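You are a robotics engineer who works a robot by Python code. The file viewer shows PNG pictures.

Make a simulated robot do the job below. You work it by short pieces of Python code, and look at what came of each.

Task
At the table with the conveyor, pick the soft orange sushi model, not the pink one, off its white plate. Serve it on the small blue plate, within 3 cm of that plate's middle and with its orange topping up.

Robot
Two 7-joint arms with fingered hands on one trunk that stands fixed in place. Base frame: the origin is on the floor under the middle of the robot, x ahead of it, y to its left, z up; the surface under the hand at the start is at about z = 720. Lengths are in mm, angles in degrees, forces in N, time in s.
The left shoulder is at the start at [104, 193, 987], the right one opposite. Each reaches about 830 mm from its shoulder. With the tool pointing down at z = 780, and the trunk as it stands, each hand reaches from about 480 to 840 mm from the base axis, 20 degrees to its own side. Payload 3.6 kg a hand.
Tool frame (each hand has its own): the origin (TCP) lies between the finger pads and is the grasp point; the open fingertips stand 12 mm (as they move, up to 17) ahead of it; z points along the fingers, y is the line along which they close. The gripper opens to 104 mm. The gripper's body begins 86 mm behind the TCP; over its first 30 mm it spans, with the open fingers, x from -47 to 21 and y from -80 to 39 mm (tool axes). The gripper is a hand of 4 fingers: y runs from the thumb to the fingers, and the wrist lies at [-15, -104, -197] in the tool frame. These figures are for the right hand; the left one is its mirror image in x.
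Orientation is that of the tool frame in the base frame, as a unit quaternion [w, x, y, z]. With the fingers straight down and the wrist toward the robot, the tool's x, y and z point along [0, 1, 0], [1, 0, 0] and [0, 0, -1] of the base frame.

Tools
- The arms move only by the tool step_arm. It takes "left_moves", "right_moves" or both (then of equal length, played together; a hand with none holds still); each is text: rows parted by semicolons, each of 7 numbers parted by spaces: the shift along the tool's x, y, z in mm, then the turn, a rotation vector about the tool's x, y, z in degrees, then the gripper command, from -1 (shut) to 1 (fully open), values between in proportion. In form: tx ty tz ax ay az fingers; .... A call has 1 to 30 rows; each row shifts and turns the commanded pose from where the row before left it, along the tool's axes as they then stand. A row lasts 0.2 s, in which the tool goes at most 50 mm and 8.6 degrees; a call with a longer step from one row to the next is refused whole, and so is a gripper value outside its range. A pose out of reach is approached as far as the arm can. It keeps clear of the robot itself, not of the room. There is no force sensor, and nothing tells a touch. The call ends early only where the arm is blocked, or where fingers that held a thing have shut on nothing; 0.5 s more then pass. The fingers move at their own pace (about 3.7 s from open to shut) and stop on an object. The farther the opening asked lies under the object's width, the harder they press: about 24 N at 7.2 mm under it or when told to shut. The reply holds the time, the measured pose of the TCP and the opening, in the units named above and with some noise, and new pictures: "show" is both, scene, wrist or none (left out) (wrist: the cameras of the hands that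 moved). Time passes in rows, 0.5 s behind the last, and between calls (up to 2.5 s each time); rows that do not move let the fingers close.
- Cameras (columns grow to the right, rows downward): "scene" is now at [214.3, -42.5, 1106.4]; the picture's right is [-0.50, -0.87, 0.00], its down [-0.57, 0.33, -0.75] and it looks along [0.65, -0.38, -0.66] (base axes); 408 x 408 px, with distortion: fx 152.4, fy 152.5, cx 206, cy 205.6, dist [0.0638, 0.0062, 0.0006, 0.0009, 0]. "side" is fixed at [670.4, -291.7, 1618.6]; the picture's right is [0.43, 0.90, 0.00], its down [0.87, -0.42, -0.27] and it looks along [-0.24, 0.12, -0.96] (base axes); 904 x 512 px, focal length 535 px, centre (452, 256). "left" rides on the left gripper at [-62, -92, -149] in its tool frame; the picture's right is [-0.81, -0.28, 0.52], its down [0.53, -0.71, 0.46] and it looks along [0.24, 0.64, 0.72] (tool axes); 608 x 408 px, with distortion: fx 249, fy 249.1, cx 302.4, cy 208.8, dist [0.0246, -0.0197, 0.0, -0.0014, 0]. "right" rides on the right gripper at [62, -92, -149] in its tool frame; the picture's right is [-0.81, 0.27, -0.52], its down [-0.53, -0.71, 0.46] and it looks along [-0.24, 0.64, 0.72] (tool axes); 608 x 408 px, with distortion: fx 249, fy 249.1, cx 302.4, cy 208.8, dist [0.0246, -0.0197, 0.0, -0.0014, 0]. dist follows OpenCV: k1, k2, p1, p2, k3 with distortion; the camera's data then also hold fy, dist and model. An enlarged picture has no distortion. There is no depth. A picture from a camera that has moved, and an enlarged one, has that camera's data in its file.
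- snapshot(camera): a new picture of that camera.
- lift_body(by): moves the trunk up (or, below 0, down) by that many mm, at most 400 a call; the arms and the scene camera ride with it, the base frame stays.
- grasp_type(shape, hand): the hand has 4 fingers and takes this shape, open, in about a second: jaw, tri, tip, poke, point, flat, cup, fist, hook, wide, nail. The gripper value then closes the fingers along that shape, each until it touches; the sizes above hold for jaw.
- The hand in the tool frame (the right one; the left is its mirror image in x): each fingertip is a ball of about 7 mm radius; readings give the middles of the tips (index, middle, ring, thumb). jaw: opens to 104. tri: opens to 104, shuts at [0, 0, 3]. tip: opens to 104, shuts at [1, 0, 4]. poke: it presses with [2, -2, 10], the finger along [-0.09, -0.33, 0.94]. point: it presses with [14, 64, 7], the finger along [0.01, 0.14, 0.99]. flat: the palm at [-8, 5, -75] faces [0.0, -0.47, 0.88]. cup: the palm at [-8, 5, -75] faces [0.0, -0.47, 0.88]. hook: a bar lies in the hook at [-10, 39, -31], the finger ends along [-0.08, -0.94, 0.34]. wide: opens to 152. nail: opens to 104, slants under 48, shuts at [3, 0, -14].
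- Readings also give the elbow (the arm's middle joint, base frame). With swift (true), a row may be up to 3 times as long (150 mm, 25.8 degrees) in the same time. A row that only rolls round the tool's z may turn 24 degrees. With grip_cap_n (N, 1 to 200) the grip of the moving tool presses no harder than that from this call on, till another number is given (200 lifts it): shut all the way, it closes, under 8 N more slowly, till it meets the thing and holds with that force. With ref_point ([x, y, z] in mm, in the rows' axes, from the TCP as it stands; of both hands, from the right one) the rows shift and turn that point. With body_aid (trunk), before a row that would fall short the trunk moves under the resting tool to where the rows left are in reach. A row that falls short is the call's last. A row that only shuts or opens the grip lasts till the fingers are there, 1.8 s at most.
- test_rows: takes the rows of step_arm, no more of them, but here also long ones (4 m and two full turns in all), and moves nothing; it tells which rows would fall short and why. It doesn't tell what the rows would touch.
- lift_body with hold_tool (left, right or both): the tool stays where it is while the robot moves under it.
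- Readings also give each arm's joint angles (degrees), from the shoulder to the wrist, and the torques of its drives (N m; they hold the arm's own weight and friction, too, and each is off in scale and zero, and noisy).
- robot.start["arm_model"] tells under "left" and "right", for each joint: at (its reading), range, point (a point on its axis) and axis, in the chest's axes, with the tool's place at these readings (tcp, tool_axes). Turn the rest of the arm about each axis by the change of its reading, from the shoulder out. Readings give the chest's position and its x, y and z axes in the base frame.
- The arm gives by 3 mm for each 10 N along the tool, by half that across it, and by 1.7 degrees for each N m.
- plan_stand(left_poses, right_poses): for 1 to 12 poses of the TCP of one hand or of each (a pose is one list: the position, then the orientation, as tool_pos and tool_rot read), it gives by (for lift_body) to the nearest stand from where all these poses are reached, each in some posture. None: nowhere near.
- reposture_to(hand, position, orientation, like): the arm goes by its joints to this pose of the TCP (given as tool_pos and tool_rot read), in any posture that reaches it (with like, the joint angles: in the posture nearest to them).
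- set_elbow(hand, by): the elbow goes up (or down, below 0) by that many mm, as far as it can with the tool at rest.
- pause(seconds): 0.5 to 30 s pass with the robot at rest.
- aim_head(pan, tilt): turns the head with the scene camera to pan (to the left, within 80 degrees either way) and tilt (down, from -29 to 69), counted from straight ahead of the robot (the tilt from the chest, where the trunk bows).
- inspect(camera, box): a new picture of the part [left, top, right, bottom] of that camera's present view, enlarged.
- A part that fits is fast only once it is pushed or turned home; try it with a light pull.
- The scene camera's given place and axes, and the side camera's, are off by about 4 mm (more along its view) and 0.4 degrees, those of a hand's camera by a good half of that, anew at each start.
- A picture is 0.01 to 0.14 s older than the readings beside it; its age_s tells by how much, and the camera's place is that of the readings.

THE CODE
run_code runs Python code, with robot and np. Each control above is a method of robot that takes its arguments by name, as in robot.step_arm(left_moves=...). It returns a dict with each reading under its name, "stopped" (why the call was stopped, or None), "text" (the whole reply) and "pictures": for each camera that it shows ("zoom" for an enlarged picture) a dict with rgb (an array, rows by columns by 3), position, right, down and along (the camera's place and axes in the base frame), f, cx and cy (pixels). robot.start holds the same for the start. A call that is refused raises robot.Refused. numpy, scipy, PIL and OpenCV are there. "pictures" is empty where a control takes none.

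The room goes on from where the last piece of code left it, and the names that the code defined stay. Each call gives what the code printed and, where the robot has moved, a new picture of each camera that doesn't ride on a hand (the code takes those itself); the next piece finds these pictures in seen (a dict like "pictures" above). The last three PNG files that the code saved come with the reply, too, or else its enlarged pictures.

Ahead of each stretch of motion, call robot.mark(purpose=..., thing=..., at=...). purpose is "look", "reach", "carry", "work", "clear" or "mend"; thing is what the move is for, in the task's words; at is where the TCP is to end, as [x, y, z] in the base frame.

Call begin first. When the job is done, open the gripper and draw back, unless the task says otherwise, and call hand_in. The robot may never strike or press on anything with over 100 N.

Request:
begin()

```text
The code runs in /workdir/runs/start0.
clock: 0.0
left_tool_pos: [495.0, -31.9, 946.0]
left_tool_rot: [0.0, 0.707, 0.707, 0.0]
left_grip_width: 103.6
left_shape: jaw
left_fingertips: [[-6.0, 58.1, 2.8], [11.2, 59.5, 4.1], [27.7, 59.9, 0.3], [0.3, -59.3, 2.3]]
left_joint angles: [137.2, 16.2, -68.6, 111.3, -112.2, 110.5, -94.1]
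left_joint torques: [14.27, -0.04, 7.43, -0.61, -0.29, -0.24, 0.05]
left_elbow: [407.4, 255.0, 1043.1]
right_tool_pos: [414.4, -419.9, 919.0]
right_tool_rot: [0.0, 0.706, 0.708, 0.0]
right_grip_width: 104.0
right_shape: jaw
right_fingertips: [[6.2, 58.2, 3.2], [-10.7, 59.2, 3.4], [-27.9, 58.8, -0.2], [-0.6, -59.0, 1.8]]
right_joint angles: [7.6, 76.6, 67.8, 121.9, 85.3, -92.0, 19.3]
right_joint torques: [4.93, 10.29, 5.27, -1.34, -0.1, 0.52, 0.03]
right_elbow: [88.4, -501.3, 940.8]
trunk travel left (down, up): [-215.0, 322.0]
chest position: [88.8, -0.3, 999.7]
chest axes: [[0.7811, 0.0001, -0.6244], [-0.0002, 1.0, 0.0], [0.6244, 0.0001, 0.7811]]
head pan, tilt: [-30.0, 41.3]
at 0 s; pictures: scene, side
```

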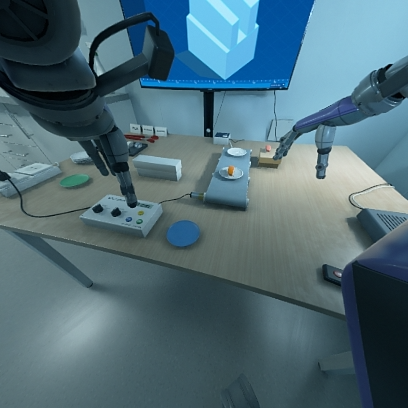

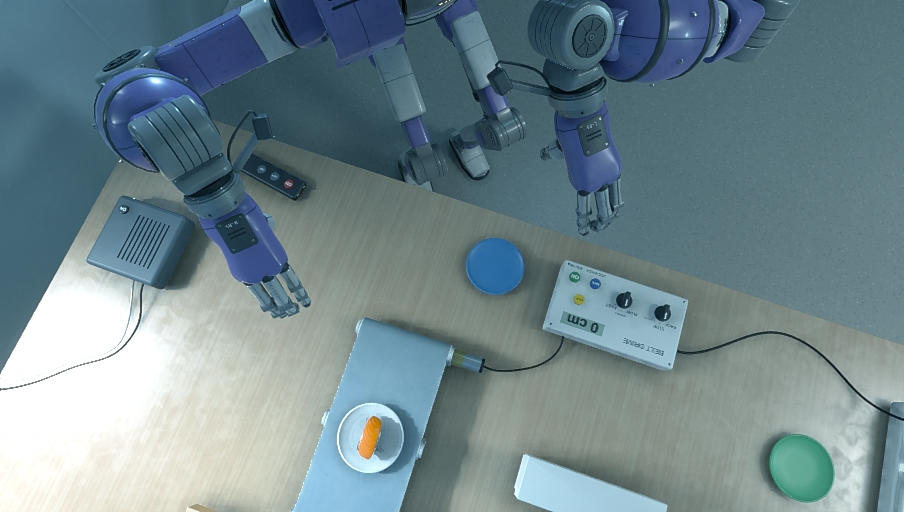

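```python
from PIL import Image
print(robot.start.keys())
def save(p,n): Image.fromarray(np.asarray(p['rgb']).astype('uint8')).save(n)
a=robot.inspect(camera='side',box=[310,380,430,500]); za=a['pictures']['zoom']; save(za,'a.png')
print(a['text']); print({k:v for k,v in za.items() if k!='rgb'}, za['rgb'].shape)
b=robot.inspect(camera='scene',box=[196,130,276,210]); zb=b['pictures']['zoom']; save(zb,'b.png')
print({k:v for k,v in zb.items() if k!='rgb'}, zb['rgb'].shape)
c=robot.inspect(camera='side',box=[440,200,720,400]); zc=c['pictures']['zoom']; save(zc,'c.png')
print(robot.start['arm_model'])
```

```text
dict_keys(['stopped', 'text', 'clock', 'left_tool_pos', 'left_tool_rot', 'left_grip_width', 'left_shape', 'left_fingertips', 'left_joint angles', 'left_joint torques', 'left_elbow', 'right_tool_pos', 'right_tool_rot', 'right_grip_width', 'right_shape', 'right_fingertips', 'right_joint angles', 'right_joint torques', 'right_elbow', 'trunk travel left (down, up)', 'chest position', 'chest axes', 'head pan, tilt', 'pictures', 'arm_model'])
4.27 times; it has an f, cx and cy of its own
{'position': array([ 670.4, -291.7, 1618.6]), 'right': array([0.4344, 0.9007, 0.    ]), 'down': array([ 0.8685, -0.4188, -0.2651]), 'along': array([-0.2388,  0.1151, -0.9642]), 'f': 2281.1, 'cx': 801.9, 'cy': -529.1, 'age_s': 0.122} (512, 904, 3)
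{'position': array([ 214.3,  -42.5, 1106.4]), 'right': array([-0.4998, -0.8661,  0.    ]), 'down': array([-0.5718,  0.3299, -0.7512]), 'along': array([ 0.6506, -0.3754, -0.6601]), 'f': 787.0, 'cx': 51.5, 'cy': 384.7, 'age_s': 0.129} (408, 408, 3)
{'left': {'at': [137.25, 16.22, -68.6, 111.26, -112.16, 110.5, -94.13], 'range': [[-66.0, 170.0], [-23.0, 147.0], [-147.0, 147.0], [2.0, 144.0], [-164.0, 164.0], [-115.0, 115.0], [-172.0, 172.0]], 'point': [[20.0, 124.6, 0.0], [20.0, 192.6, 0.0], [81.0, 218.7, 66.0], [220.7, 253.7, 232.8], [207.8, 165.7, 270.7], [144.8, -17.3, 300.7], [198.1, -17.3, 287.0]], 'axis': [[0.0, -1.0, 0.0], [-0.7343, 0.0, 0.6788], [-0.6518, -0.2793, -0.7051], [0.7529, -0.3504, -0.5572], [0.3215, 0.9344, -0.1531], [0.2479, 0.073, 0.966], [-0.9686, -0.0007, 0.2486]], 'slides': [False, False, False, False, False, False, False], 'tcp': [349.5, -32.2, 211.7], 'tool_axes': [[-0.001, 1.0, -0.0008], [0.7815, 0.0012, 0.6239], [0.6239, 0.0, -0.7815]]}, 'right': {'at': [7.6, 76.55, 67.78, 121.93, 85.34, -91.95, 19.31], 'range': [[-66.0, 170.0], [-23.0, 147.0], [-147.0, 147.0], [2.0, 144.0], [-164.0, 164.0], [-115.0, 115.0], [-172.0, 172.0]], 'point': [[20.0, -124.6, 0.0], [20.0, -192.6, 0.0], [22.9, -283.6, -21.6], [37.1, -502.3, -44.4], [60.3, -499.2, 49.3], [99.6, -434.2, 229.9], [152.9, -434.2, 216.2]], 'axis': [[0.0, -1.0, 0.0], [-0.9912, 0.0, -0.1322], [0.0307, -0.9726, -0.2305], [-0.9662, -0.0879, 0.2422], [0.2009, 0.3316, 0.9218], [0.0823, -0.9433, 0.3215], [0.9687, 0.0, -0.248]], 'slides': [False, False, False, False, False, False, False], 'tcp': [304.3, -419.3, 141.0], 'tool_axes': [[-0.0003, 1.0, -0.0012], [0.7811, 0.001, 0.6244], [0.6244, -0.0008, -0.7811]]}}
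at 0 s; pictures: a.png, b.png, c.png
```

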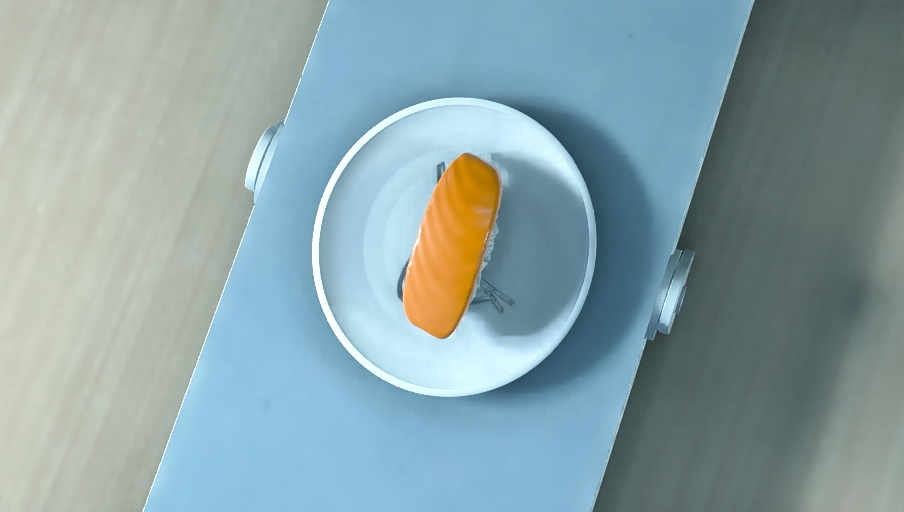

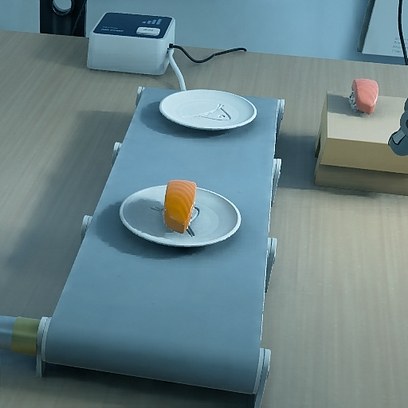

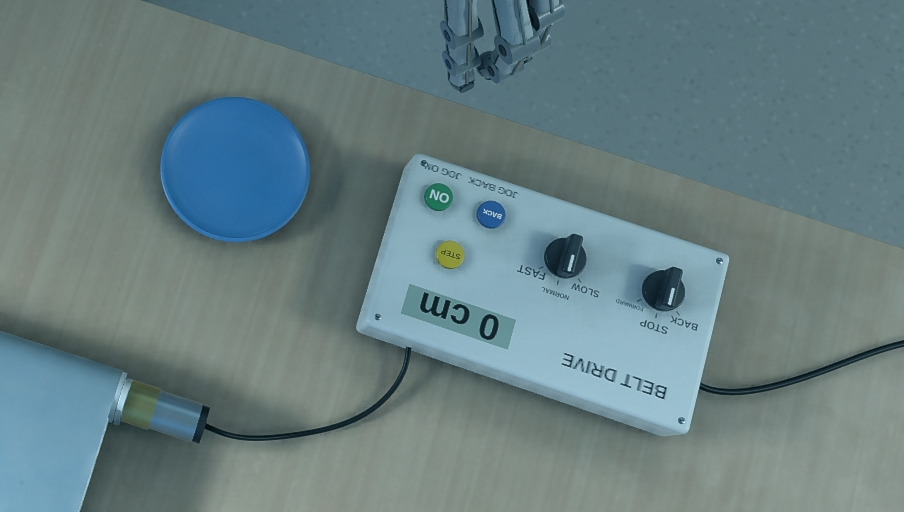

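```python
import cv2
def ray(p,u,v):
    if 'dist' in p and p['dist'] is not None:
        K=np.array([[p['f'],0,p['cx']],[0,p.get('fy',p['f']),p['cy']],[0,0,1]])
        x,y=cv2.undistortPoints(np.array([[[u,v]]],float),K,np.array(p['dist'],float))[0,0]
    else:
        x,y=(u-p['cx'])/p['f'],(v-p['cy'])/p['f']
    d=np.array(p['along'])+x*np.array(p['right'])+y*np.array(p['down'])
    return np.array(p['position']),d/np.linalg.norm(d)
def onz(p,u,v,z):
    o,d=ray(p,u,v); return o+d*(z-o[2])/d[2]
def tri(*rs):
    A=np.zeros((3,3));b=np.zeros(3)
    for o,d in rs:
        M=np.eye(3)-np.outer(d,d);A+=M;b+=M@o
    X=np.linalg.solve(A,b)
    return X,[round(float(np.linalg.norm(np.cross(X-o,d))),1) for o,d in rs]
def proj(p,X):
    X=np.atleast_2d(X)-np.array(p['position'])
    c=np.stack([X@np.array(p['right']),X@np.array(p['down']),X@np.array(p['along'])],1)
    if 'dist' in p and p['dist'] is not None:
        K=np.array([[p['f'],0,p['cx']],[0,p.get('fy',p['f']),p['cy']],[0,0,1]])
        return cv2.projectPoints(c,np.zeros(3),np.zeros(3),K,np.array(p['dist'],float))[0][:,0]
    return c[:,:2]/c[:,2:]*p['f']+[p['cx'],p['cy']]
np.set_printoptions(precision=1,suppress=True)
print(tri(ray(za,454,247),ray(zb,180,215)))
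zs=robot.inspect(camera='scene',box=[214,158,248,186])['pictures']['zoom']
Image.fromarray(zs['rgb']).resize((1020,1020),Image.LANCZOS).save('a.png')
print({k:v for k,v in zs.items() if k!='rgb'})
zp=robot.inspect(camera='scene',box=[155,205,215,265])['pictures']['zoom']
Image.fromarray(zp['rgb']).resize((1020,1020),Image.LANCZOS).save('b.png')
r=robot.snapshot(camera='right'); pr=r['pictures']['right']; save(pr,'c.png')
print({k:v for k,v in pr.items() if k!='rgb'})
```

```text
(array([ 662.5, -422.5,  784. ]), [0.5, 0.5])
{'position': array([ 214.3,  -42.5, 1106.4]), 'right': array([-0.5, -0.9,  0. ]), 'down': array([-0.6,  0.3, -0.8]), 'along': array([ 0.7, -0.4, -0.7]), 'f': 1840.9, 'cx': -96.1, 'cy': 607.0, 'age_s': 0.129}
{'position': array([ 322.4, -359.3, 1068.1]), 'right': array([ 0.3, -0.8,  0.5]), 'down': array([-0.7, -0.5, -0.5]), 'along': array([ 0.6, -0.2, -0.7]), 'f': 249.0, 'cx': 302.4, 'cy': 208.8, 'fy': 249.1, 'dist': array([ 0., -0.,  0., -0.,  0.]), 'model': 'radial', 'age_s': 0.103}
at 0 s; pictures: a.png, b.png, c.png
```

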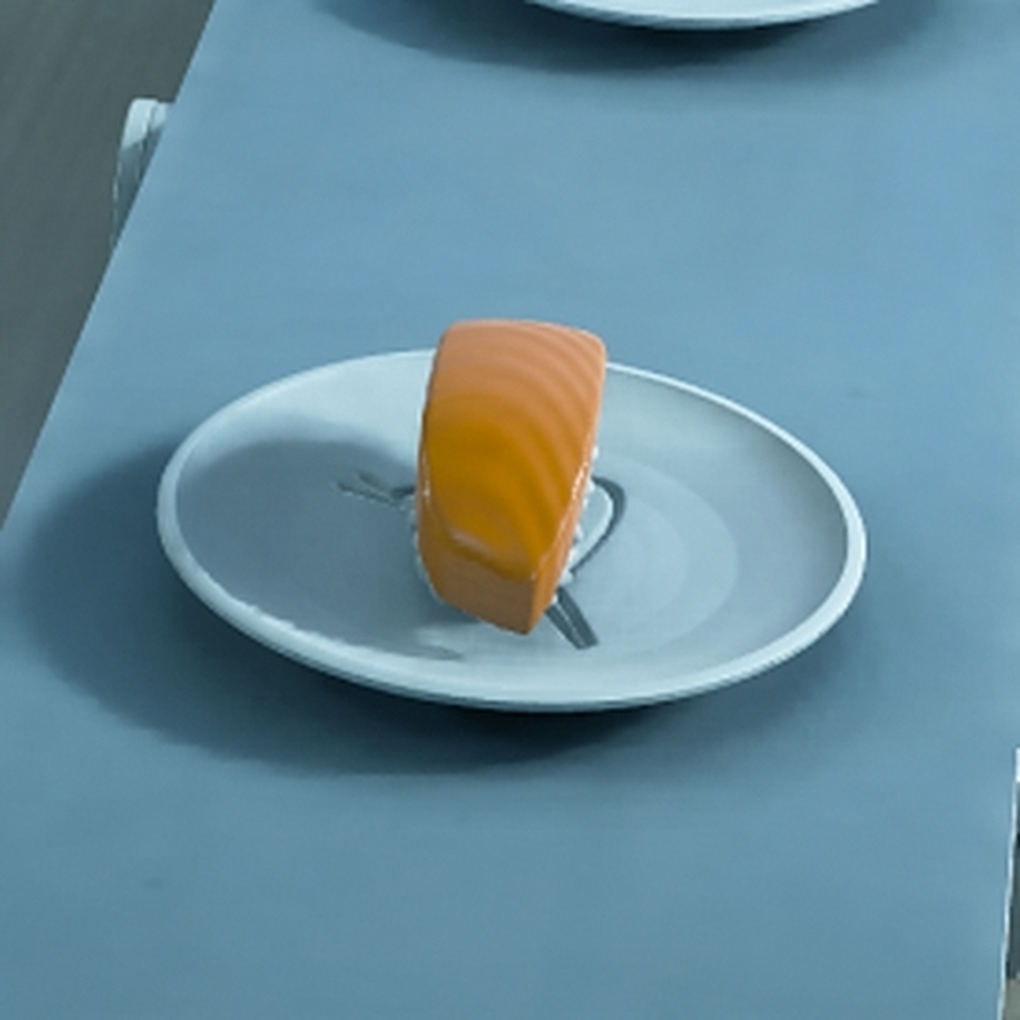

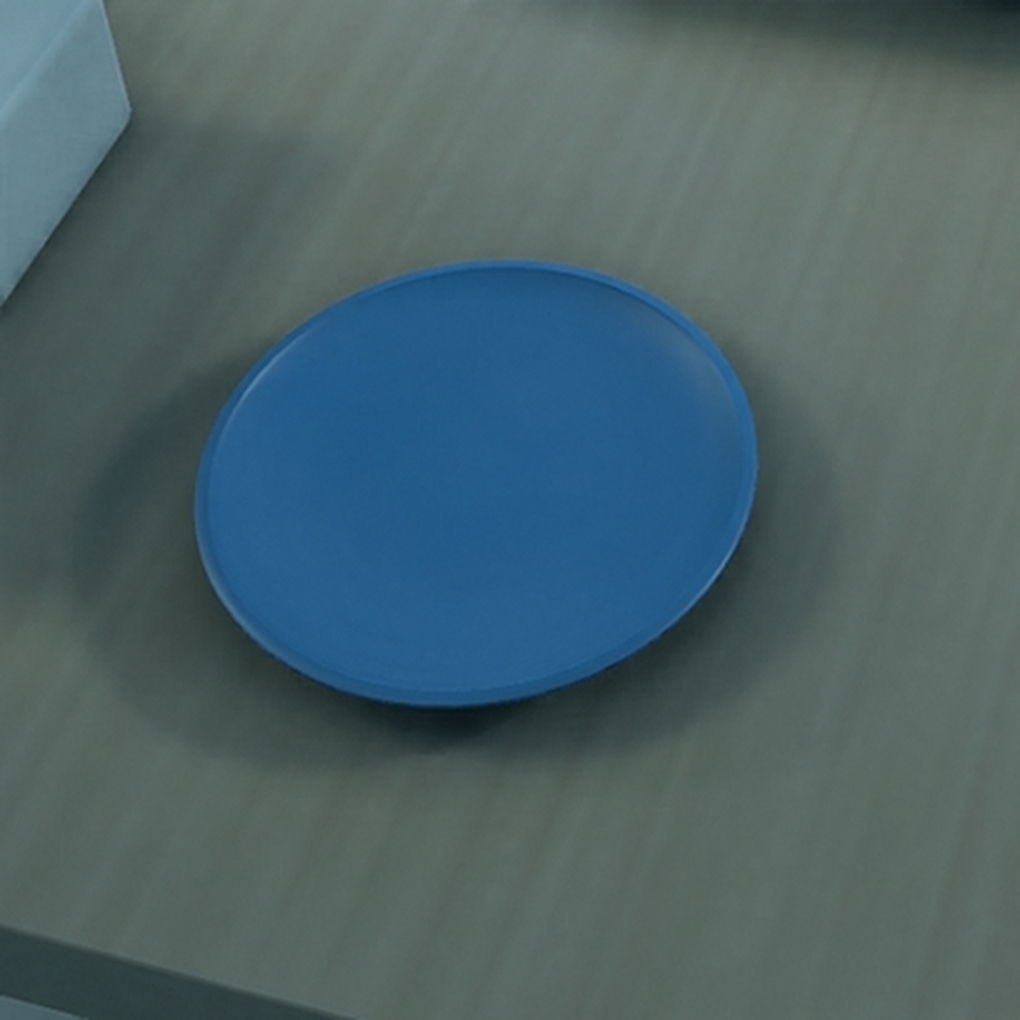

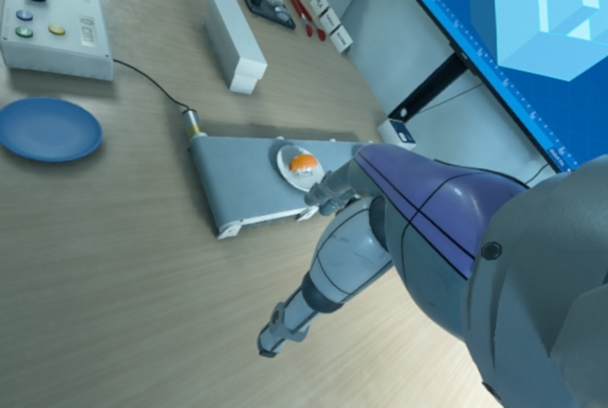

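```python
zr=robot.inspect(camera='right',box=[262,138,346,198])['pictures']['zoom']; save(zr,'a.png')
print({k:v for k,v in zr.items() if k!='rgb'})
pl=robot.snapshot(camera='left')['pictures']['left']; save(pl,'b.png')
print(proj(pl,[662,-422,795]))
print(tri(ray(zc,235.5,169.5),ray(zp,476/2.5,478/2.5)))
```

```text
{'position': array([ 322.4, -359.3, 1068.1]), 'right': array([ 0.3, -0.8,  0.5]), 'down': array([-0.7, -0.5, -0.5]), 'along': array([ 0.6, -0.2, -0.7]), 'f': 1703.8, 'cx': 292.8, 'cy': 483.3, 'age_s': 0.103}
[[581.7  29.2]]
(array([ 501.1, -128.4,  741. ]), [0.0, 0.0])
at 0 s; pictures: a.png, b.png
```

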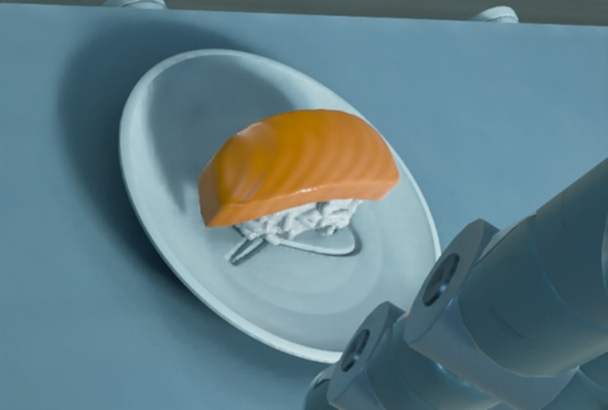

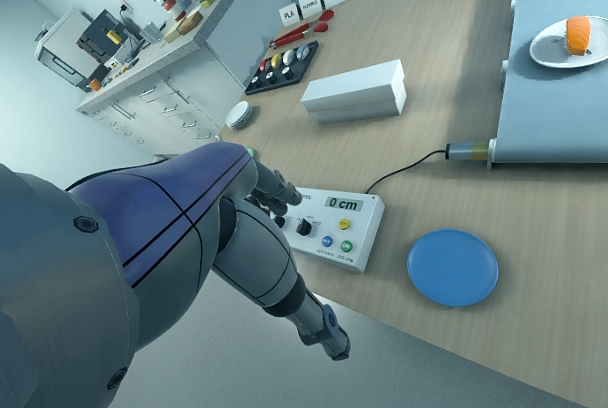

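```python
zl=robot.inspect(camera='left',box=[520,4,608,76])['pictures']['zoom']; save(zl,'a.png')
zs2=robot.inspect(camera='side',box=[330,398,410,478])['pictures']['zoom']; save(zs2,'b.png')
zlp=robot.inspect(camera='left',box=[390,220,520,315])['pictures']['zoom']; save(zlp,'c.png')
```

```text
at 0 s; pictures: a.png, b.png, c.png
```

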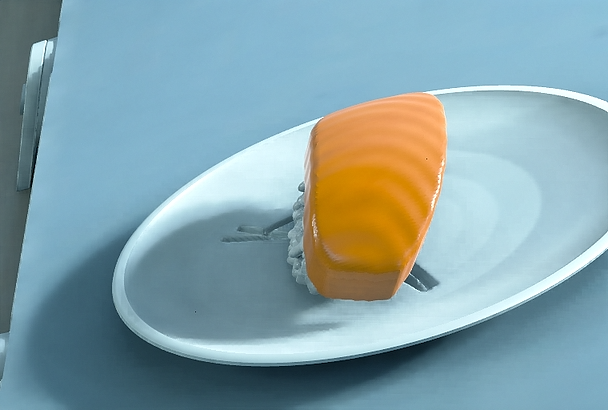

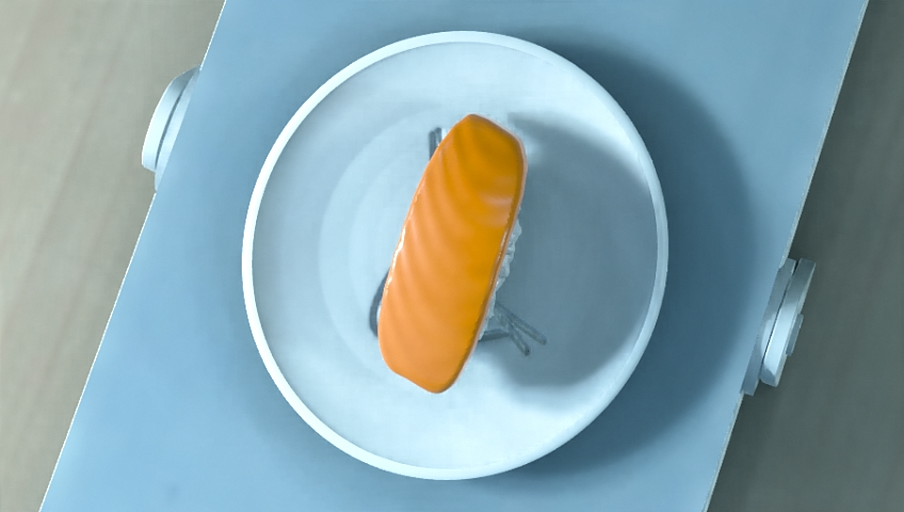

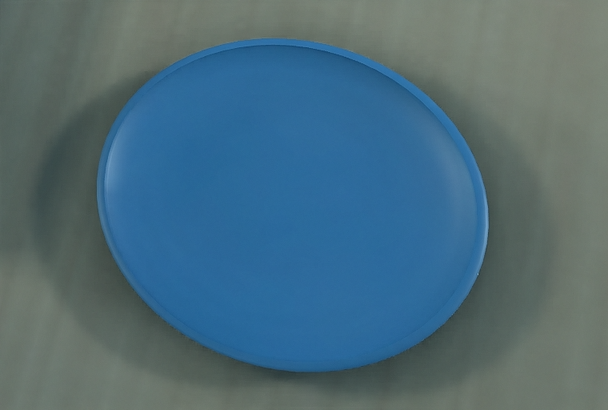

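```python
from scipy.optimize import least_squares
print('pattern near',tri(ray(zs2,435,130),ray(zr,231,262),ray(zs,587/2.5,645/2.5),ray(zl,430,288)))
print('pattern twig',tri(ray(zs2,545,342),ray(zs,338/2.5,485/2.5),ray(zl,222,240)))
print('corner',tri(ray(zs2,471,115),ray(zr,207,226),ray(zs,527/2.5,633/2.5),ray(zl,391,299)))
print('corner top',tri(ray(zr,219,205),ray(zs,535/2.5,577/2.5),ray(zl,402,271)))
def fitc(obs,x0):
    def f(x):
        return [np.linalg.norm(onz(p,u,v,x[2])[:2]-x[:2])-x[3] for p,pts in obs for u,v in pts]
    s=least_squares(f,x0); return s.x,np.abs(s.fun).max()
sc=lambda L:[(u/2.5,v/2.5) for u,v in L]
print('white',fitc([(zs2,[(243,260),(460,31),(668,250),(450,480)]),(zs,sc([(157,505),(866,540),(430,349),(530,703),(700,385)])),(zr,[(120,140),(205,49),(300,358),(437,240)]),(zl,[(113,290),(510,86),(260,362),(310,122)])],[662,-422,784,55]))
def contour(p,kind):
    hsv=cv2.cvtColor(p['rgb'].astype('uint8'),cv2.COLOR_RGB2HSV)
    if kind=='o': m=((hsv[...,0]<28)&(hsv[...,1]>70))
    else: m=((hsv[...,0]>95)&(hsv[...,0]<115)&(hsv[...,1]>135))
    m=cv2.morphologyEx(m.astype('uint8'),cv2.MORPH_CLOSE,np.ones((5,5)))
    cs,_=cv2.findContours(m,cv2.RETR_EXTERNAL,cv2.CHAIN_APPROX_NONE)
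    c=max(cs,key=cv2.contourArea); mm=np.zeros_like(m); cv2.drawContours(mm,[c],-1,1,-1)
    return c[:,0],mm
print('blue',fitc([(p,cv2.convexHull(contour(p,'b')[0])[:,0]) for p in (zc,zp,zlp)],[500,-128,740,48]))
g=np.mgrid[615:710:1.0,-465:-380:1.0,775:830:1.0].reshape(3,-1).T
ok=np.ones(len(g),bool)
for p in (zs2,zr,zs,zl):
    m=cv2.dilate(contour(p,'o')[1],np.ones((5,5))); uv=np.round(proj(p,g)).astype(int)
    i=(uv[:,0]>=0)&(uv[:,0]<m.shape[1])&(uv[:,1]>=0)&(uv[:,1]<m.shape[0])
    k=np.zeros(len(g),bool); k[i]=m[uv[i,1],uv[i,0]]>0; ok&=k
H=g[ok]; print(H.mean(0),H.min(0),H.max(0))
c=np.array([onz(zs2,u,v,802)[:2] for u,v in contour(zs2,'o')[0]],np.float32)
print(cv2.minAreaRect(c))
e=np.linalg.eigh(np.cov(H[:,:2].T)); print(np.degrees(np.arctan2(e[1][1,1],e[1][0,1])))
ax=np.array([np.cos(np.radians(-44)),np.sin(np.radians(-44))]); ay=np.array([-ax[1],ax[0]])
s=(H[:,:2]-H.mean(0)[:2])@ax; t=(H[:,:2]-H.mean(0)[:2])@ay
for s0 in range(-35,36,5):
    k=abs(s-s0)<1
    if k.any(): print(s0,t[k].min().round(1),t[k].max().round(1),H[k,2].min(),H[k,2].max())
```

```text
pattern near (array([ 636.5, -417.8,  775.3]), [2.0, 4.0, 3.6, 3.9])
pattern twig (array([ 689.7, -411.2,  778.1]), [0.8, 2.8, 3.4])
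corner (array([ 637.3, -407.7,  779.7]), [1.8, 3.7, 3.7, 3.8])
corner top (array([ 640.3, -409.5,  785.5]), [2.3, 4.4, 3.2])
white (array([ 661.6, -422.9,  782.9,   49.6]), np.float64(6.982784853894408))
blue (array([ 501.6, -128. ,  743.8,   49. ]), np.float64(3.2184246662388887))
[ 663.1 -421.9  791. ] [ 636. -446.  775.] [ 689. -401.  818.]
((661.6083374023438, -419.96527099609375), (23.814937591552734, 58.98416519165039), 47.75278091430664)
141.14801425796435
-30 -6.7 -1.0 784.0 816.0
-25 -7.5 3.8 781.0 817.0
-20 -8.3 7.3 778.0 817.0
-15 -9.1 10.0 776.0 817.0
-10 -9.9 10.7 775.0 816.0
-5 -10.6 11.3 775.0 815.0
0 -10.7 11.9 775.0 812.0
5 -10.8 11.8 775.0 810.0
10 -10.9 11.7 775.0 807.0
15 -11.0 12.3 775.0 804.0
20 -10.4 11.6 775.0 800.0
25 -9.8 10.8 775.0 797.0
30 -3.5 7.1 775.0 790.0
at 0 s; pictures: none, as the robot has not moved
```

```python
from scipy.spatial.transform import Rotation as Rot, Slerp
S=np.array([662.5,-421.5,790.]); th=np.radians(-42); ax=np.array([np.cos(th),np.sin(th),0]); ay=np.array([-ax[1],ax[0],0])
def onplane(p,u,v,P,n):
    o,d=ray(p,u,v); return o+d*((P-o)@n)/(d@n)
# right camera, referred to the white plate's rim
fr=least_squares(lambda x:[np.linalg.norm(onz(zr,u,v,x[2])[:2]-x[:2])-49.3 for u,v in [(120,140),(205,49),(300,358),(437,240),(150,68),(165,265),(230,326),(300,78),(410,177)]],[662,-422,783]).x
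print('plate by right cam',fr)
Sr=S+fr-np.array([662,-422.7,783])
for n,(u,v),t in [('top far',(310,110),9),('top near',(310,187),-11.5),('topping low',(312,202),-11.5),('rice low',(310,231),-10),('near end',(207,226),-7),('far end',(398,178),-8)]:
    X=onplane(zr,u,v,Sr+ay*t,ay)-Sr+S; print(n,X,round((X-S)@ax,1))
def Rq(q): return Rot.from_quat([q[1],q[2],q[3],q[0]])
def Rdown(yaw):
    y=np.array([np.cos(np.radians(yaw)),np.sin(np.radians(yaw)),0]); z=np.array([0,0,-1.]); return Rot.from_matrix(np.c_[np.cross(y,z),y,z])
def rows(p0,R0,path):
    out=[];p=np.array(p0,float);R=R0
    for p1,R1,g in path:
        d=R.inv().apply(np.array(p1)-p); a=(R.inv()*R1).as_rotvec(degrees=True)
        out.append(' '.join('%.2f'%v for v in [*d,*a])+' %.3f'%g); p=np.array(p1,float);R=R1
    return '; '.join(out)
p0=np.array(robot.start['right_tool_pos']);R0=Rq(robot.start['right_tool_rot'])
Rg=Rdown(48)
print(robot.test_rows(right_moves=rows(p0,R0,[([662,-421,860],Rg,0),([662,-421,793],Rg,0),([662,-421,840],Rg,0),([501,-128,790],Rg,0),([501,-128,745],Rg,0),([470,-200,860],Rg,0)]))['text'])
```

```text
plate by right cam [ 663.4 -427.5  776. ]
top far [ 665.3 -411.9  809.6] -4.3
top near [ 644.6 -420.9  806.5] -13.7
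topping low [ 648.8 -424.7  799.4] -8.0
rice low [ 658.8 -431.7  782.6] 4.1
near end [ 635.  -406.2  785. ] -30.7
far end [ 674.  -442.7  801.8] 22.7
every row is in reach
right fingertips at the last pose, as now bent (base frame): [[505.0, -152.0, 857.0], [518.0, -163.0, 856.0], [531.0, -174.0, 860.0], [431.0, -243.0, 858.0]]
at 0 s; pictures: scene, side
```

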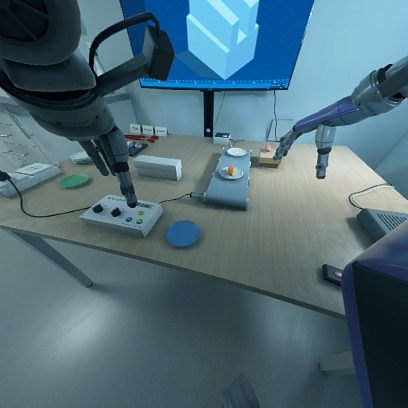

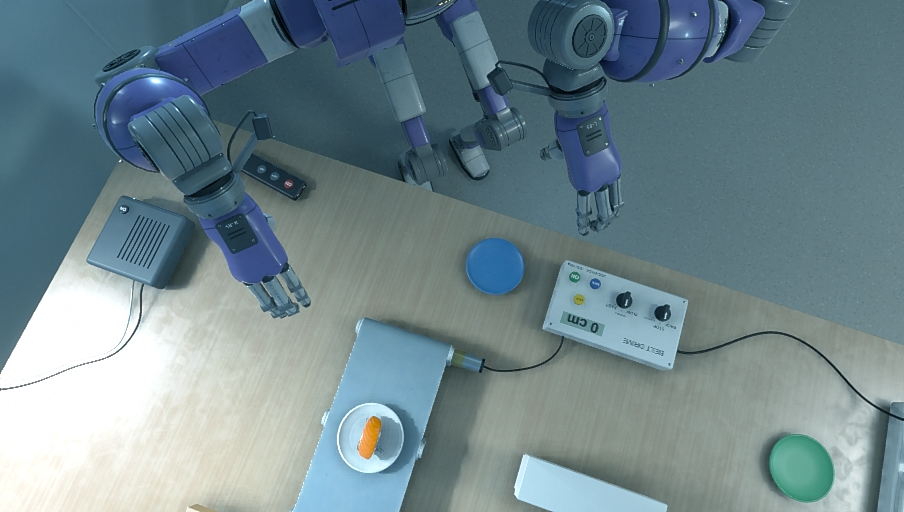

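```python
def ease(n):
    t=np.arange(1,n+1)/n; return 0.5*t+0.5*(3*t**2-2*t**3)
def bez(P,t):
    P=[np.array(p,float) for p in P]
    while len(P)>1: P=[a*(1-t)+b*t for a,b in zip(P,P[1:])]
    return P[0]
pre=np.array([662,-421.5,843.])
robot.mark(purpose='reach',thing='orange sushi model',at=pre.tolist())
r=robot.grasp_type(shape='tri',hand='right'); print(r['right_fingertips'],r['right_tool_pos'])
sl=Slerp([0,1],Rot.concatenate([R0,Rg]))
path=[(bez([p0,[625,-421,915],pre],t),sl(min(t,1)),max(0.0,1-1.6*t)) for t in ease(11)]
r=robot.step_arm(right_moves=rows(p0,R0,path),show='wrist'); print(r['text'])
pw=r['pictures']['right']; save(pw,'a.png')
u,v=proj(pw,[662,-421,815])[0]
zw=robot.inspect(camera='right',box=[int(u-105),int(v-70),int(u+105),int(v+70)])['pictures']['zoom']; Image.fromarray(zw['rgb']).resize((1216,816),Image.LANCZOS).save('b.png')
u,v=proj(robot.snapshot(camera='scene')['pictures']['scene'],[662,-421,815])[0]
zs3=robot.inspect(camera='scene',box=[int(u-22),int(v-22),int(u+22),int(v+22)])['pictures']['zoom']; Image.fromarray(zs3['rgb']).resize((1020,1020),Image.LANCZOS).save('c.png')
```

```text
[[7.6, 57.3, 3.3], [-8.5, 59.0, 3.5], [-25.0, -7.3, -49.6], [-0.6, -59.0, 1.8]] [414.3, -420.0, 919.0]
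clock: 3.6
left_tool_pos: [494.9, -31.9, 946.1]
left_tool_rot: [0.0, 0.707, 0.707, 0.0]
left_grip_width: 103.6
left_shape: jaw
left_fingertips: [[-6.0, 58.1, 2.8], [11.2, 59.5, 4.1], [27.7, 59.9, 0.3], [0.3, -59.3, 2.3]]
left_joint angles: [137.3, 16.2, -68.6, 111.3, -112.2, 110.5, -94.1]
left_joint torques: [14.18, 0.52, 7.32, -0.72, -0.22, -0.2, 0.02]
left_elbow: [407.4, 255.0, 1043.1]
right_tool_pos: [662.5, -422.2, 842.2]
right_tool_rot: [-0.001, 0.357, 0.934, 0.001]
right_grip_width: 51.1
right_shape: tri
right_fingertips: [[7.4, 33.4, 4.4], [-9.1, 32.9, 4.1], [-25.4, -6.7, -55.1], [-0.7, -34.2, 2.2]]
right_joint angles: [-38.1, 134.2, 65.1, 30.4, 142.3, -75.9, -69.7]
right_joint torques: [16.74, 1.88, 3.48, -2.37, 0.56, 0.17, 0.07]
right_elbow: [335.4, -398.3, 1027.7]
right joints allow a turn about the tool's z of: [140.0, 0.0]
trunk travel left (down, up): [-215.0, 322.0]
chest position: [88.8, -0.3, 999.7]
chest axes: [[0.7812, 0.0, -0.6243], [0.0, 1.0, 0.0], [0.6243, 0.0, 0.7812]]
head pan, tilt: [-30.0, 41.3]
at 4 s; pictures: scene, side, a.png, b.png, c.png
```

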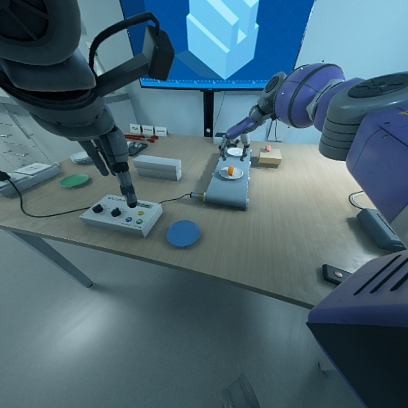

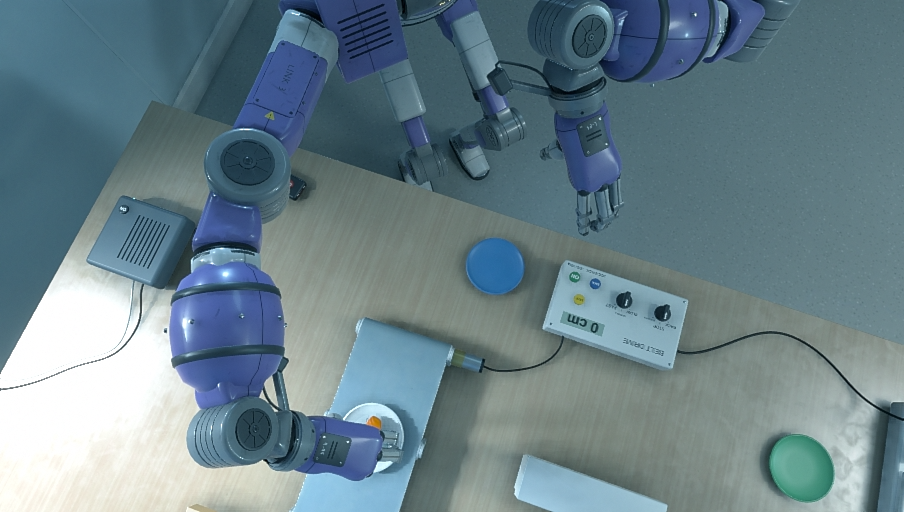

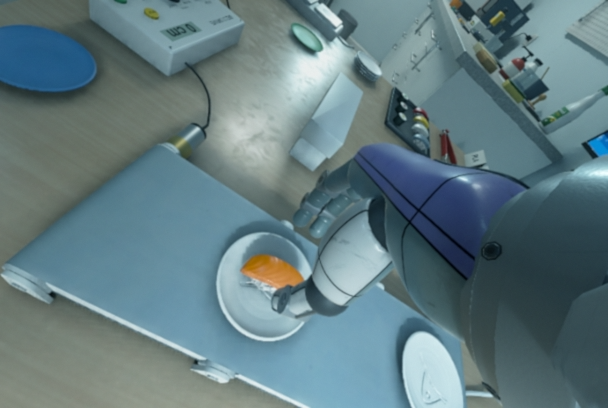

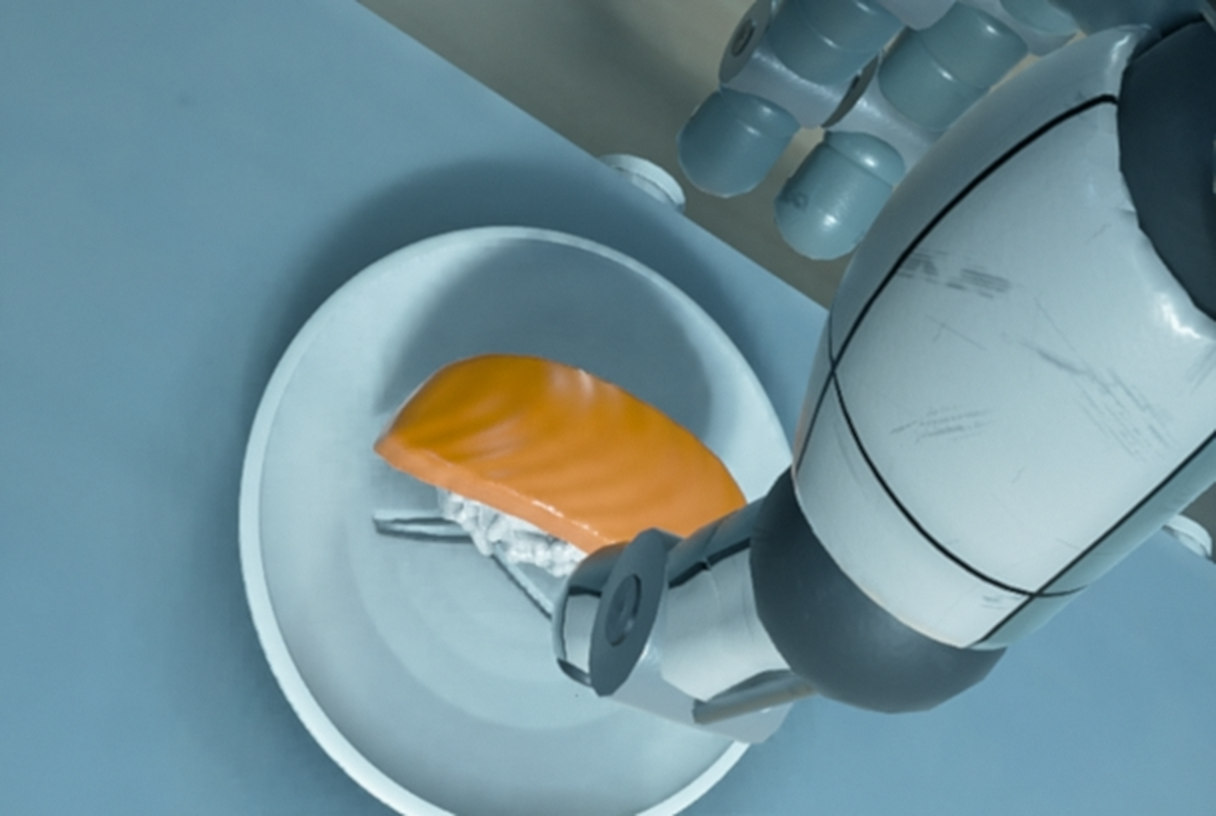

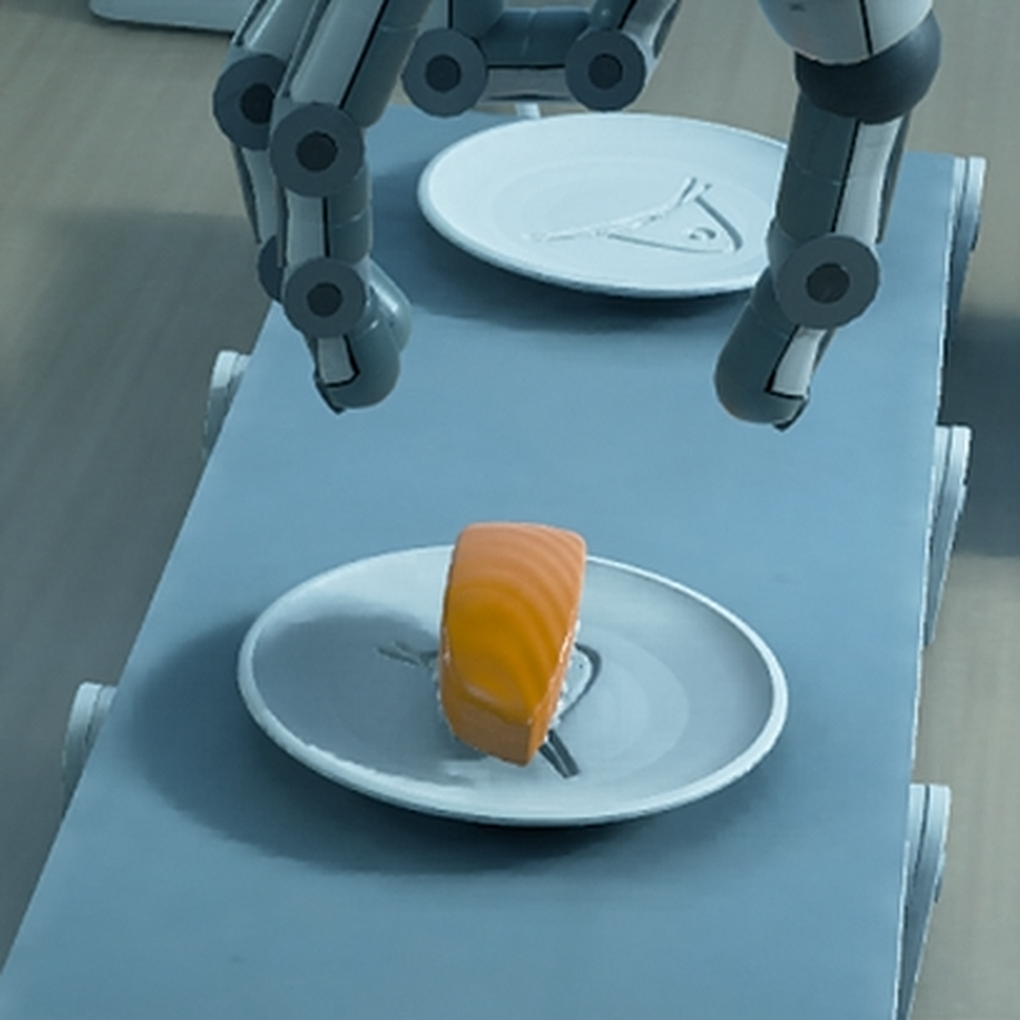

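```python
pm=np.array(r['right_tool_pos']);Rm=Rq(r['right_tool_rot'])
tips=pm+Rm.apply(np.array(r['right_fingertips'])); print(tips)
print(proj(zw,tips)*2); print(proj(zs3,tips)*2.5)
zs4=robot.inspect(camera='side',box=[330,398,410,478])['pictures']['zoom']
zl2=robot.inspect(camera='left',box=[520,0,608,60])['pictures']['zoom']
def ov(p,n,k,pts,rad=7):
    im=np.array(Image.fromarray(p['rgb']).resize((int(p['rgb'].shape[1]*k),int(p['rgb'].shape[0]*k)),Image.LANCZOS))
    for X,(u,v) in zip(pts,proj(p,pts)*k):
        d=(X-p['position'])@p['along']; cv2.circle(im,(int(u),int(v)),int(rad*p['f']*k/d),(255,0,0),1)
    Image.fromarray(im).save(n)
ov(zw,'a.png',2,tips);ov(zs3,'b.png',2.5,tips);ov(zs4,'c.png',1,tips)
print('pattern near',tri(ray(zs2,435,130),ray(zw,374/2,523/2)),tri(ray(zr,231,262),ray(zw,374/2,523/2)))
print('corner',tri(ray(zs2,471,115),ray(zw,375/2,447/2)),tri(ray(zr,207,226),ray(zw,375/2,447/2)))
pts=[(239,530),(510,226),(300,340),(400,250),(650,275),(760,400),(290,690),(400,810),(720,770)]
print(least_squares(lambda x:[np.linalg.norm(onz(zw,u/2,v/2,x[2])[:2]-x[:2])-49.3 for u,v in pts],[662,-422,783]).x)
print(fitc([(zw,[(u/2,v/2) for u,v in pts]),(zr,[(120,140),(205,49),(300,358),(437,240),(150,68),(165,265),(230,326),(300,78),(410,177)])],[662,-422,784,50]))
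```

```text
[[ 679.3 -392.4  837.9]
 [ 691.2 -403.7  838.1]
 [ 677.  -444.3  897.2]
 [ 640.2 -448.1  840. ]]
[[ 723.7  147.4]
 [ 816.4  208.7]
 [1181.   360.4]
 [ 623.9  620.3]]
[[341.6 403. ]
 [355.8 361.4]
 [634.    1.1]
 [744.1 406.6]]
pattern near (array([ 637. , -418.9,  779.5]), [3.5, 3.5]) (array([ 643. , -421.4,  767.5]), [1.5, 1.5])
corner (array([ 638. , -409.1,  784.7]), [3.5, 3.5]) (array([ 644.4, -410.8,  771.9]), [1.6, 1.6])
[ 670.7 -426.   772.6]
(array([ 671.7, -427.2,  769.6,   50.2]), np.float64(2.1783120196582573))
at 4 s; pictures: a.png, b.png, c.png
```

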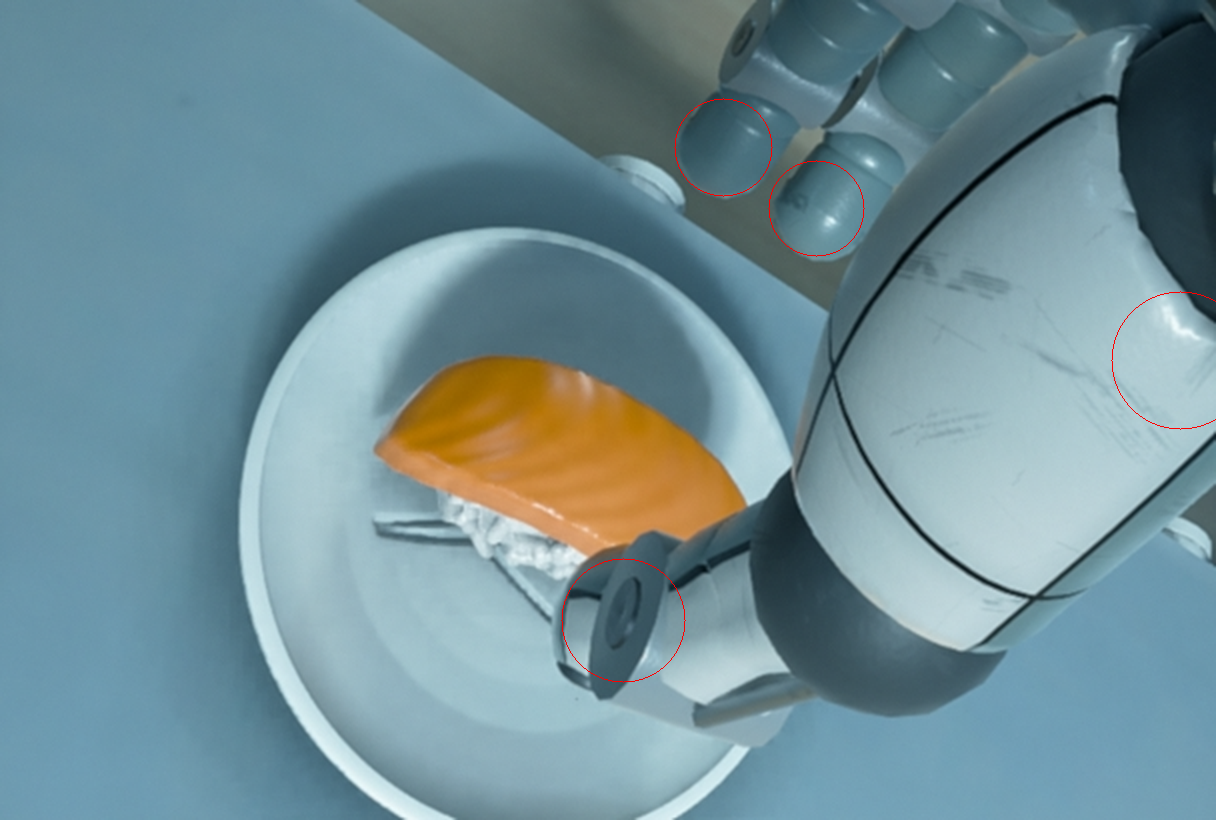

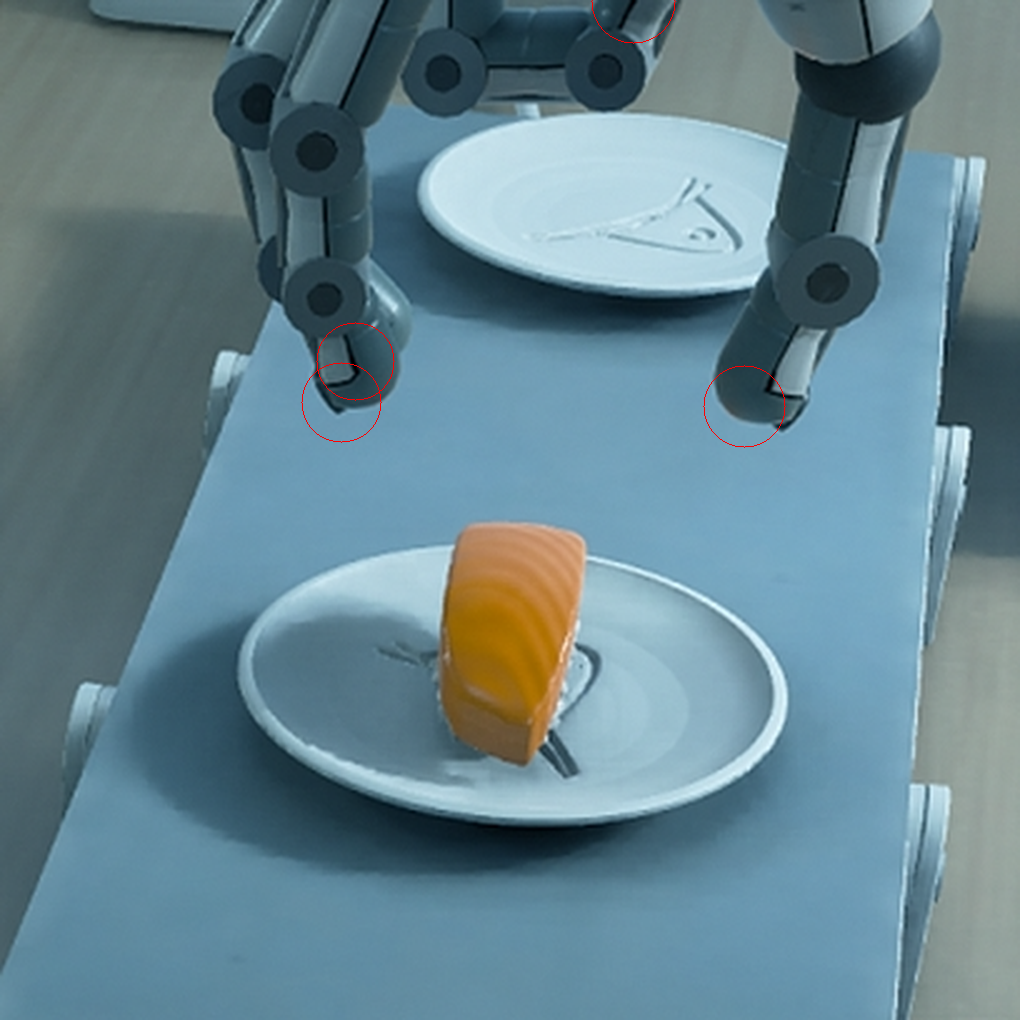

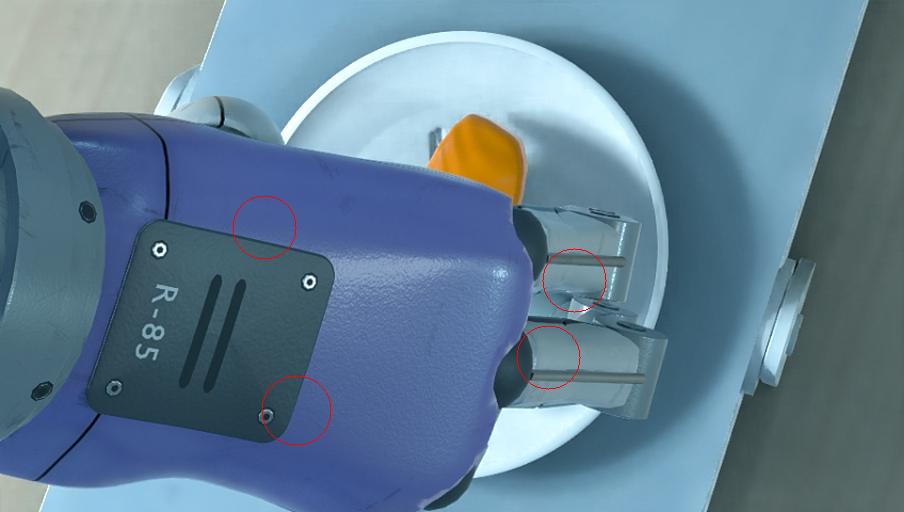

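```python
zwb=robot.inspect(camera='right',box=[0,15,120,100])['pictures']['zoom']
kw=zw['rgb'].shape[0]/816
W=lambda L:[(u/2,v*kw) for u,v in L]
cams={'side':0,'scene':1,'left':2,'right':3}
def adj(p,e):
    M=np.c_[p['right'],p['down'],p['along']]; M2=M@Rot.from_rotvec(e[3:],degrees=True).as_matrix()
    q=dict(p); q['position']=p['position']+M@e[:3]; q['right'],q['down'],q['along']=M2.T; return q
P=[[('side',zs2,(435,130)),('right',zr,(231,262)),('scene',zs,(587/2.5,645/2.5)),('left',zl,(430,288)),('right',zw,W([(374,523)])[0])],
   [('side',zs2,(545,342)),('scene',zs,(338/2.5,485/2.5)),('left',zl,(222,240))],
   [('side',zs2,(471,115)),('right',zr,(207,226)),('scene',zs,(527/2.5,633/2.5)),('left',zl,(391,299)),('right',zw,W([(375,447)])[0])]]
def hull(p,n=8):
    h=cv2.convexHull(contour(p,'b')[0])[:,0]; h=h[(h[:,0]>40)]; return h[np.linspace(0,len(h)-1,n,endpoint=False).astype(int)]
C=[[('side',zs2,[(243,260),(460,31),(668,250),(450,480)]),('scene',zs,sc([(157,505),(866,540),(430,349),(530,703),(700,385)])),('right',zr,[(120,140),(205,49),(300,358),(437,240)]),('left',zl,[(113,290),(510,86),(260,362),(310,122)]),('right',zw,W(pts))],
   [('side',zc,hull(zc)),('scene',zp,hull(zp)),('left',zlp,hull(zlp)),('right',pr,[(102,133),(40,97),(55,161),(80,107),(88,155),(5,105),(10,151)])]]
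K=[('scene',zs3,tips[0],(360/2.5,369/2.5)),('scene',zs3,tips[1],(372/2.5,326/2.5)),('scene',zs3,tips[3],(757/2.5,381/2.5)),('right',zw,tips[0],(726/2,149/2)),('right',zw,tips[1],(822/2,213/2))]
def res(x):
    E=x[:24].reshape(4,6); o=[]
    for i,s in enumerate([1,1,.55,.55]): o+=list(E[i]/(s*np.array([3,3,5,.35,.35,.35])))
    def pe(c,p,X,uv):
        a,d=ray(adj(p,E[cams[c]]),*uv); return list(np.cross(X-a,d)/0.7)
    for i,ob in enumerate(P):
        for c,p,uv in ob:o+=pe(c,p,x[24+3*i:27+3*i],uv)
    for c,p,X,uv in K:o+=pe(c,p,X,uv)
    for i,ob in enumerate(C):
        y=x[33+4*i:37+4*i]
        for c,p,L in ob:
            q=adj(p,E[cams[c]]); o+=[(np.linalg.norm(onz(q,u,v,y[2])[:2]-y[:2])-y[3])/1.0 for u,v in L]
    return o
s=least_squares(res,np.r_[np.zeros(24),640,-420,770,690,-411,775,640,-409,775,665,-425,775,50,501,-128,738,49])
E=s.x[:24].reshape(4,6);print(E);print(s.x[24:33].reshape(3,3),s.x[33:].reshape(2,4),np.abs(s.fun).max(),np.std(s.fun))
side2=adj(zs2,E[0]); rim=s.x[35]
c=np.array([onz(side2,u,v,rim+10)[:2] for u,v in contour(zs2,'o')[0]],np.float32); rc=cv2.minAreaRect(c);print(rc)
S=np.r_[rc[0],rim+10]
for n,p,(u,v),t in [('top far',zr,(310,110),9),('top near',zr,(310,187),-11.5),('topping low',zr,(312,202),-11.5),('rice low',zr,(310,231),-10),('far end',zr,(398,178),-8),('top near',zw,(540/2,505*kw),-11.5),('topping low',zw,(535/2,523*kw),-11.5),('rice low',zw,(550/2,572*kw),-11),('top far',zw,(640/2,398*kw),10)]:
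    X=onplane(adj(p,E[3]),u,v,S+ay*t,ay); print(n,X,round((X-S)@ax,1))
```

```text
[[ 0.2  1.5 -4.8 -0.3  0.1  0.1]
 [-1.6  0.2  0.3 -0.5  0.  -0.2]
 [-0.1 -0.2 -1.6 -0.1 -0.  -0.1]
 [-0.7 -0.3 -3.5  0.2  0.  -0. ]]
[[ 641.7 -420.3  769.6]
 [ 696.6 -416.1  769.3]
 [ 642.6 -409.9  774.3]] [[ 668.8 -426.4  774.9   50. ]
 [ 505.3 -128.2  731.9   50.3]] 1.721822002405034 0.4982026442523013
((668.3152465820312, -425.5352783203125), (24.433517456054688, 60.5643310546875), 47.63861846923828)
top far [ 670.4 -415.3  802.1] -5.3
top near [ 650.  -424.5  798.4] -14.3
topping low [ 654.3 -428.4  791.3] -8.5
rice low [ 664.4 -435.5  774.3] 3.7
far end [ 679.7 -446.6  794. ] 22.6
top near [ 654.4 -428.4  799.5] -8.4
topping low [ 656.1 -430.   793.1] -6.1
rice low [ 663.8 -436.3  778.2] 3.8
top far [ 674.3 -417.4  802.8] -1.0
at 4 s; pictures: 023_zoom.png
```

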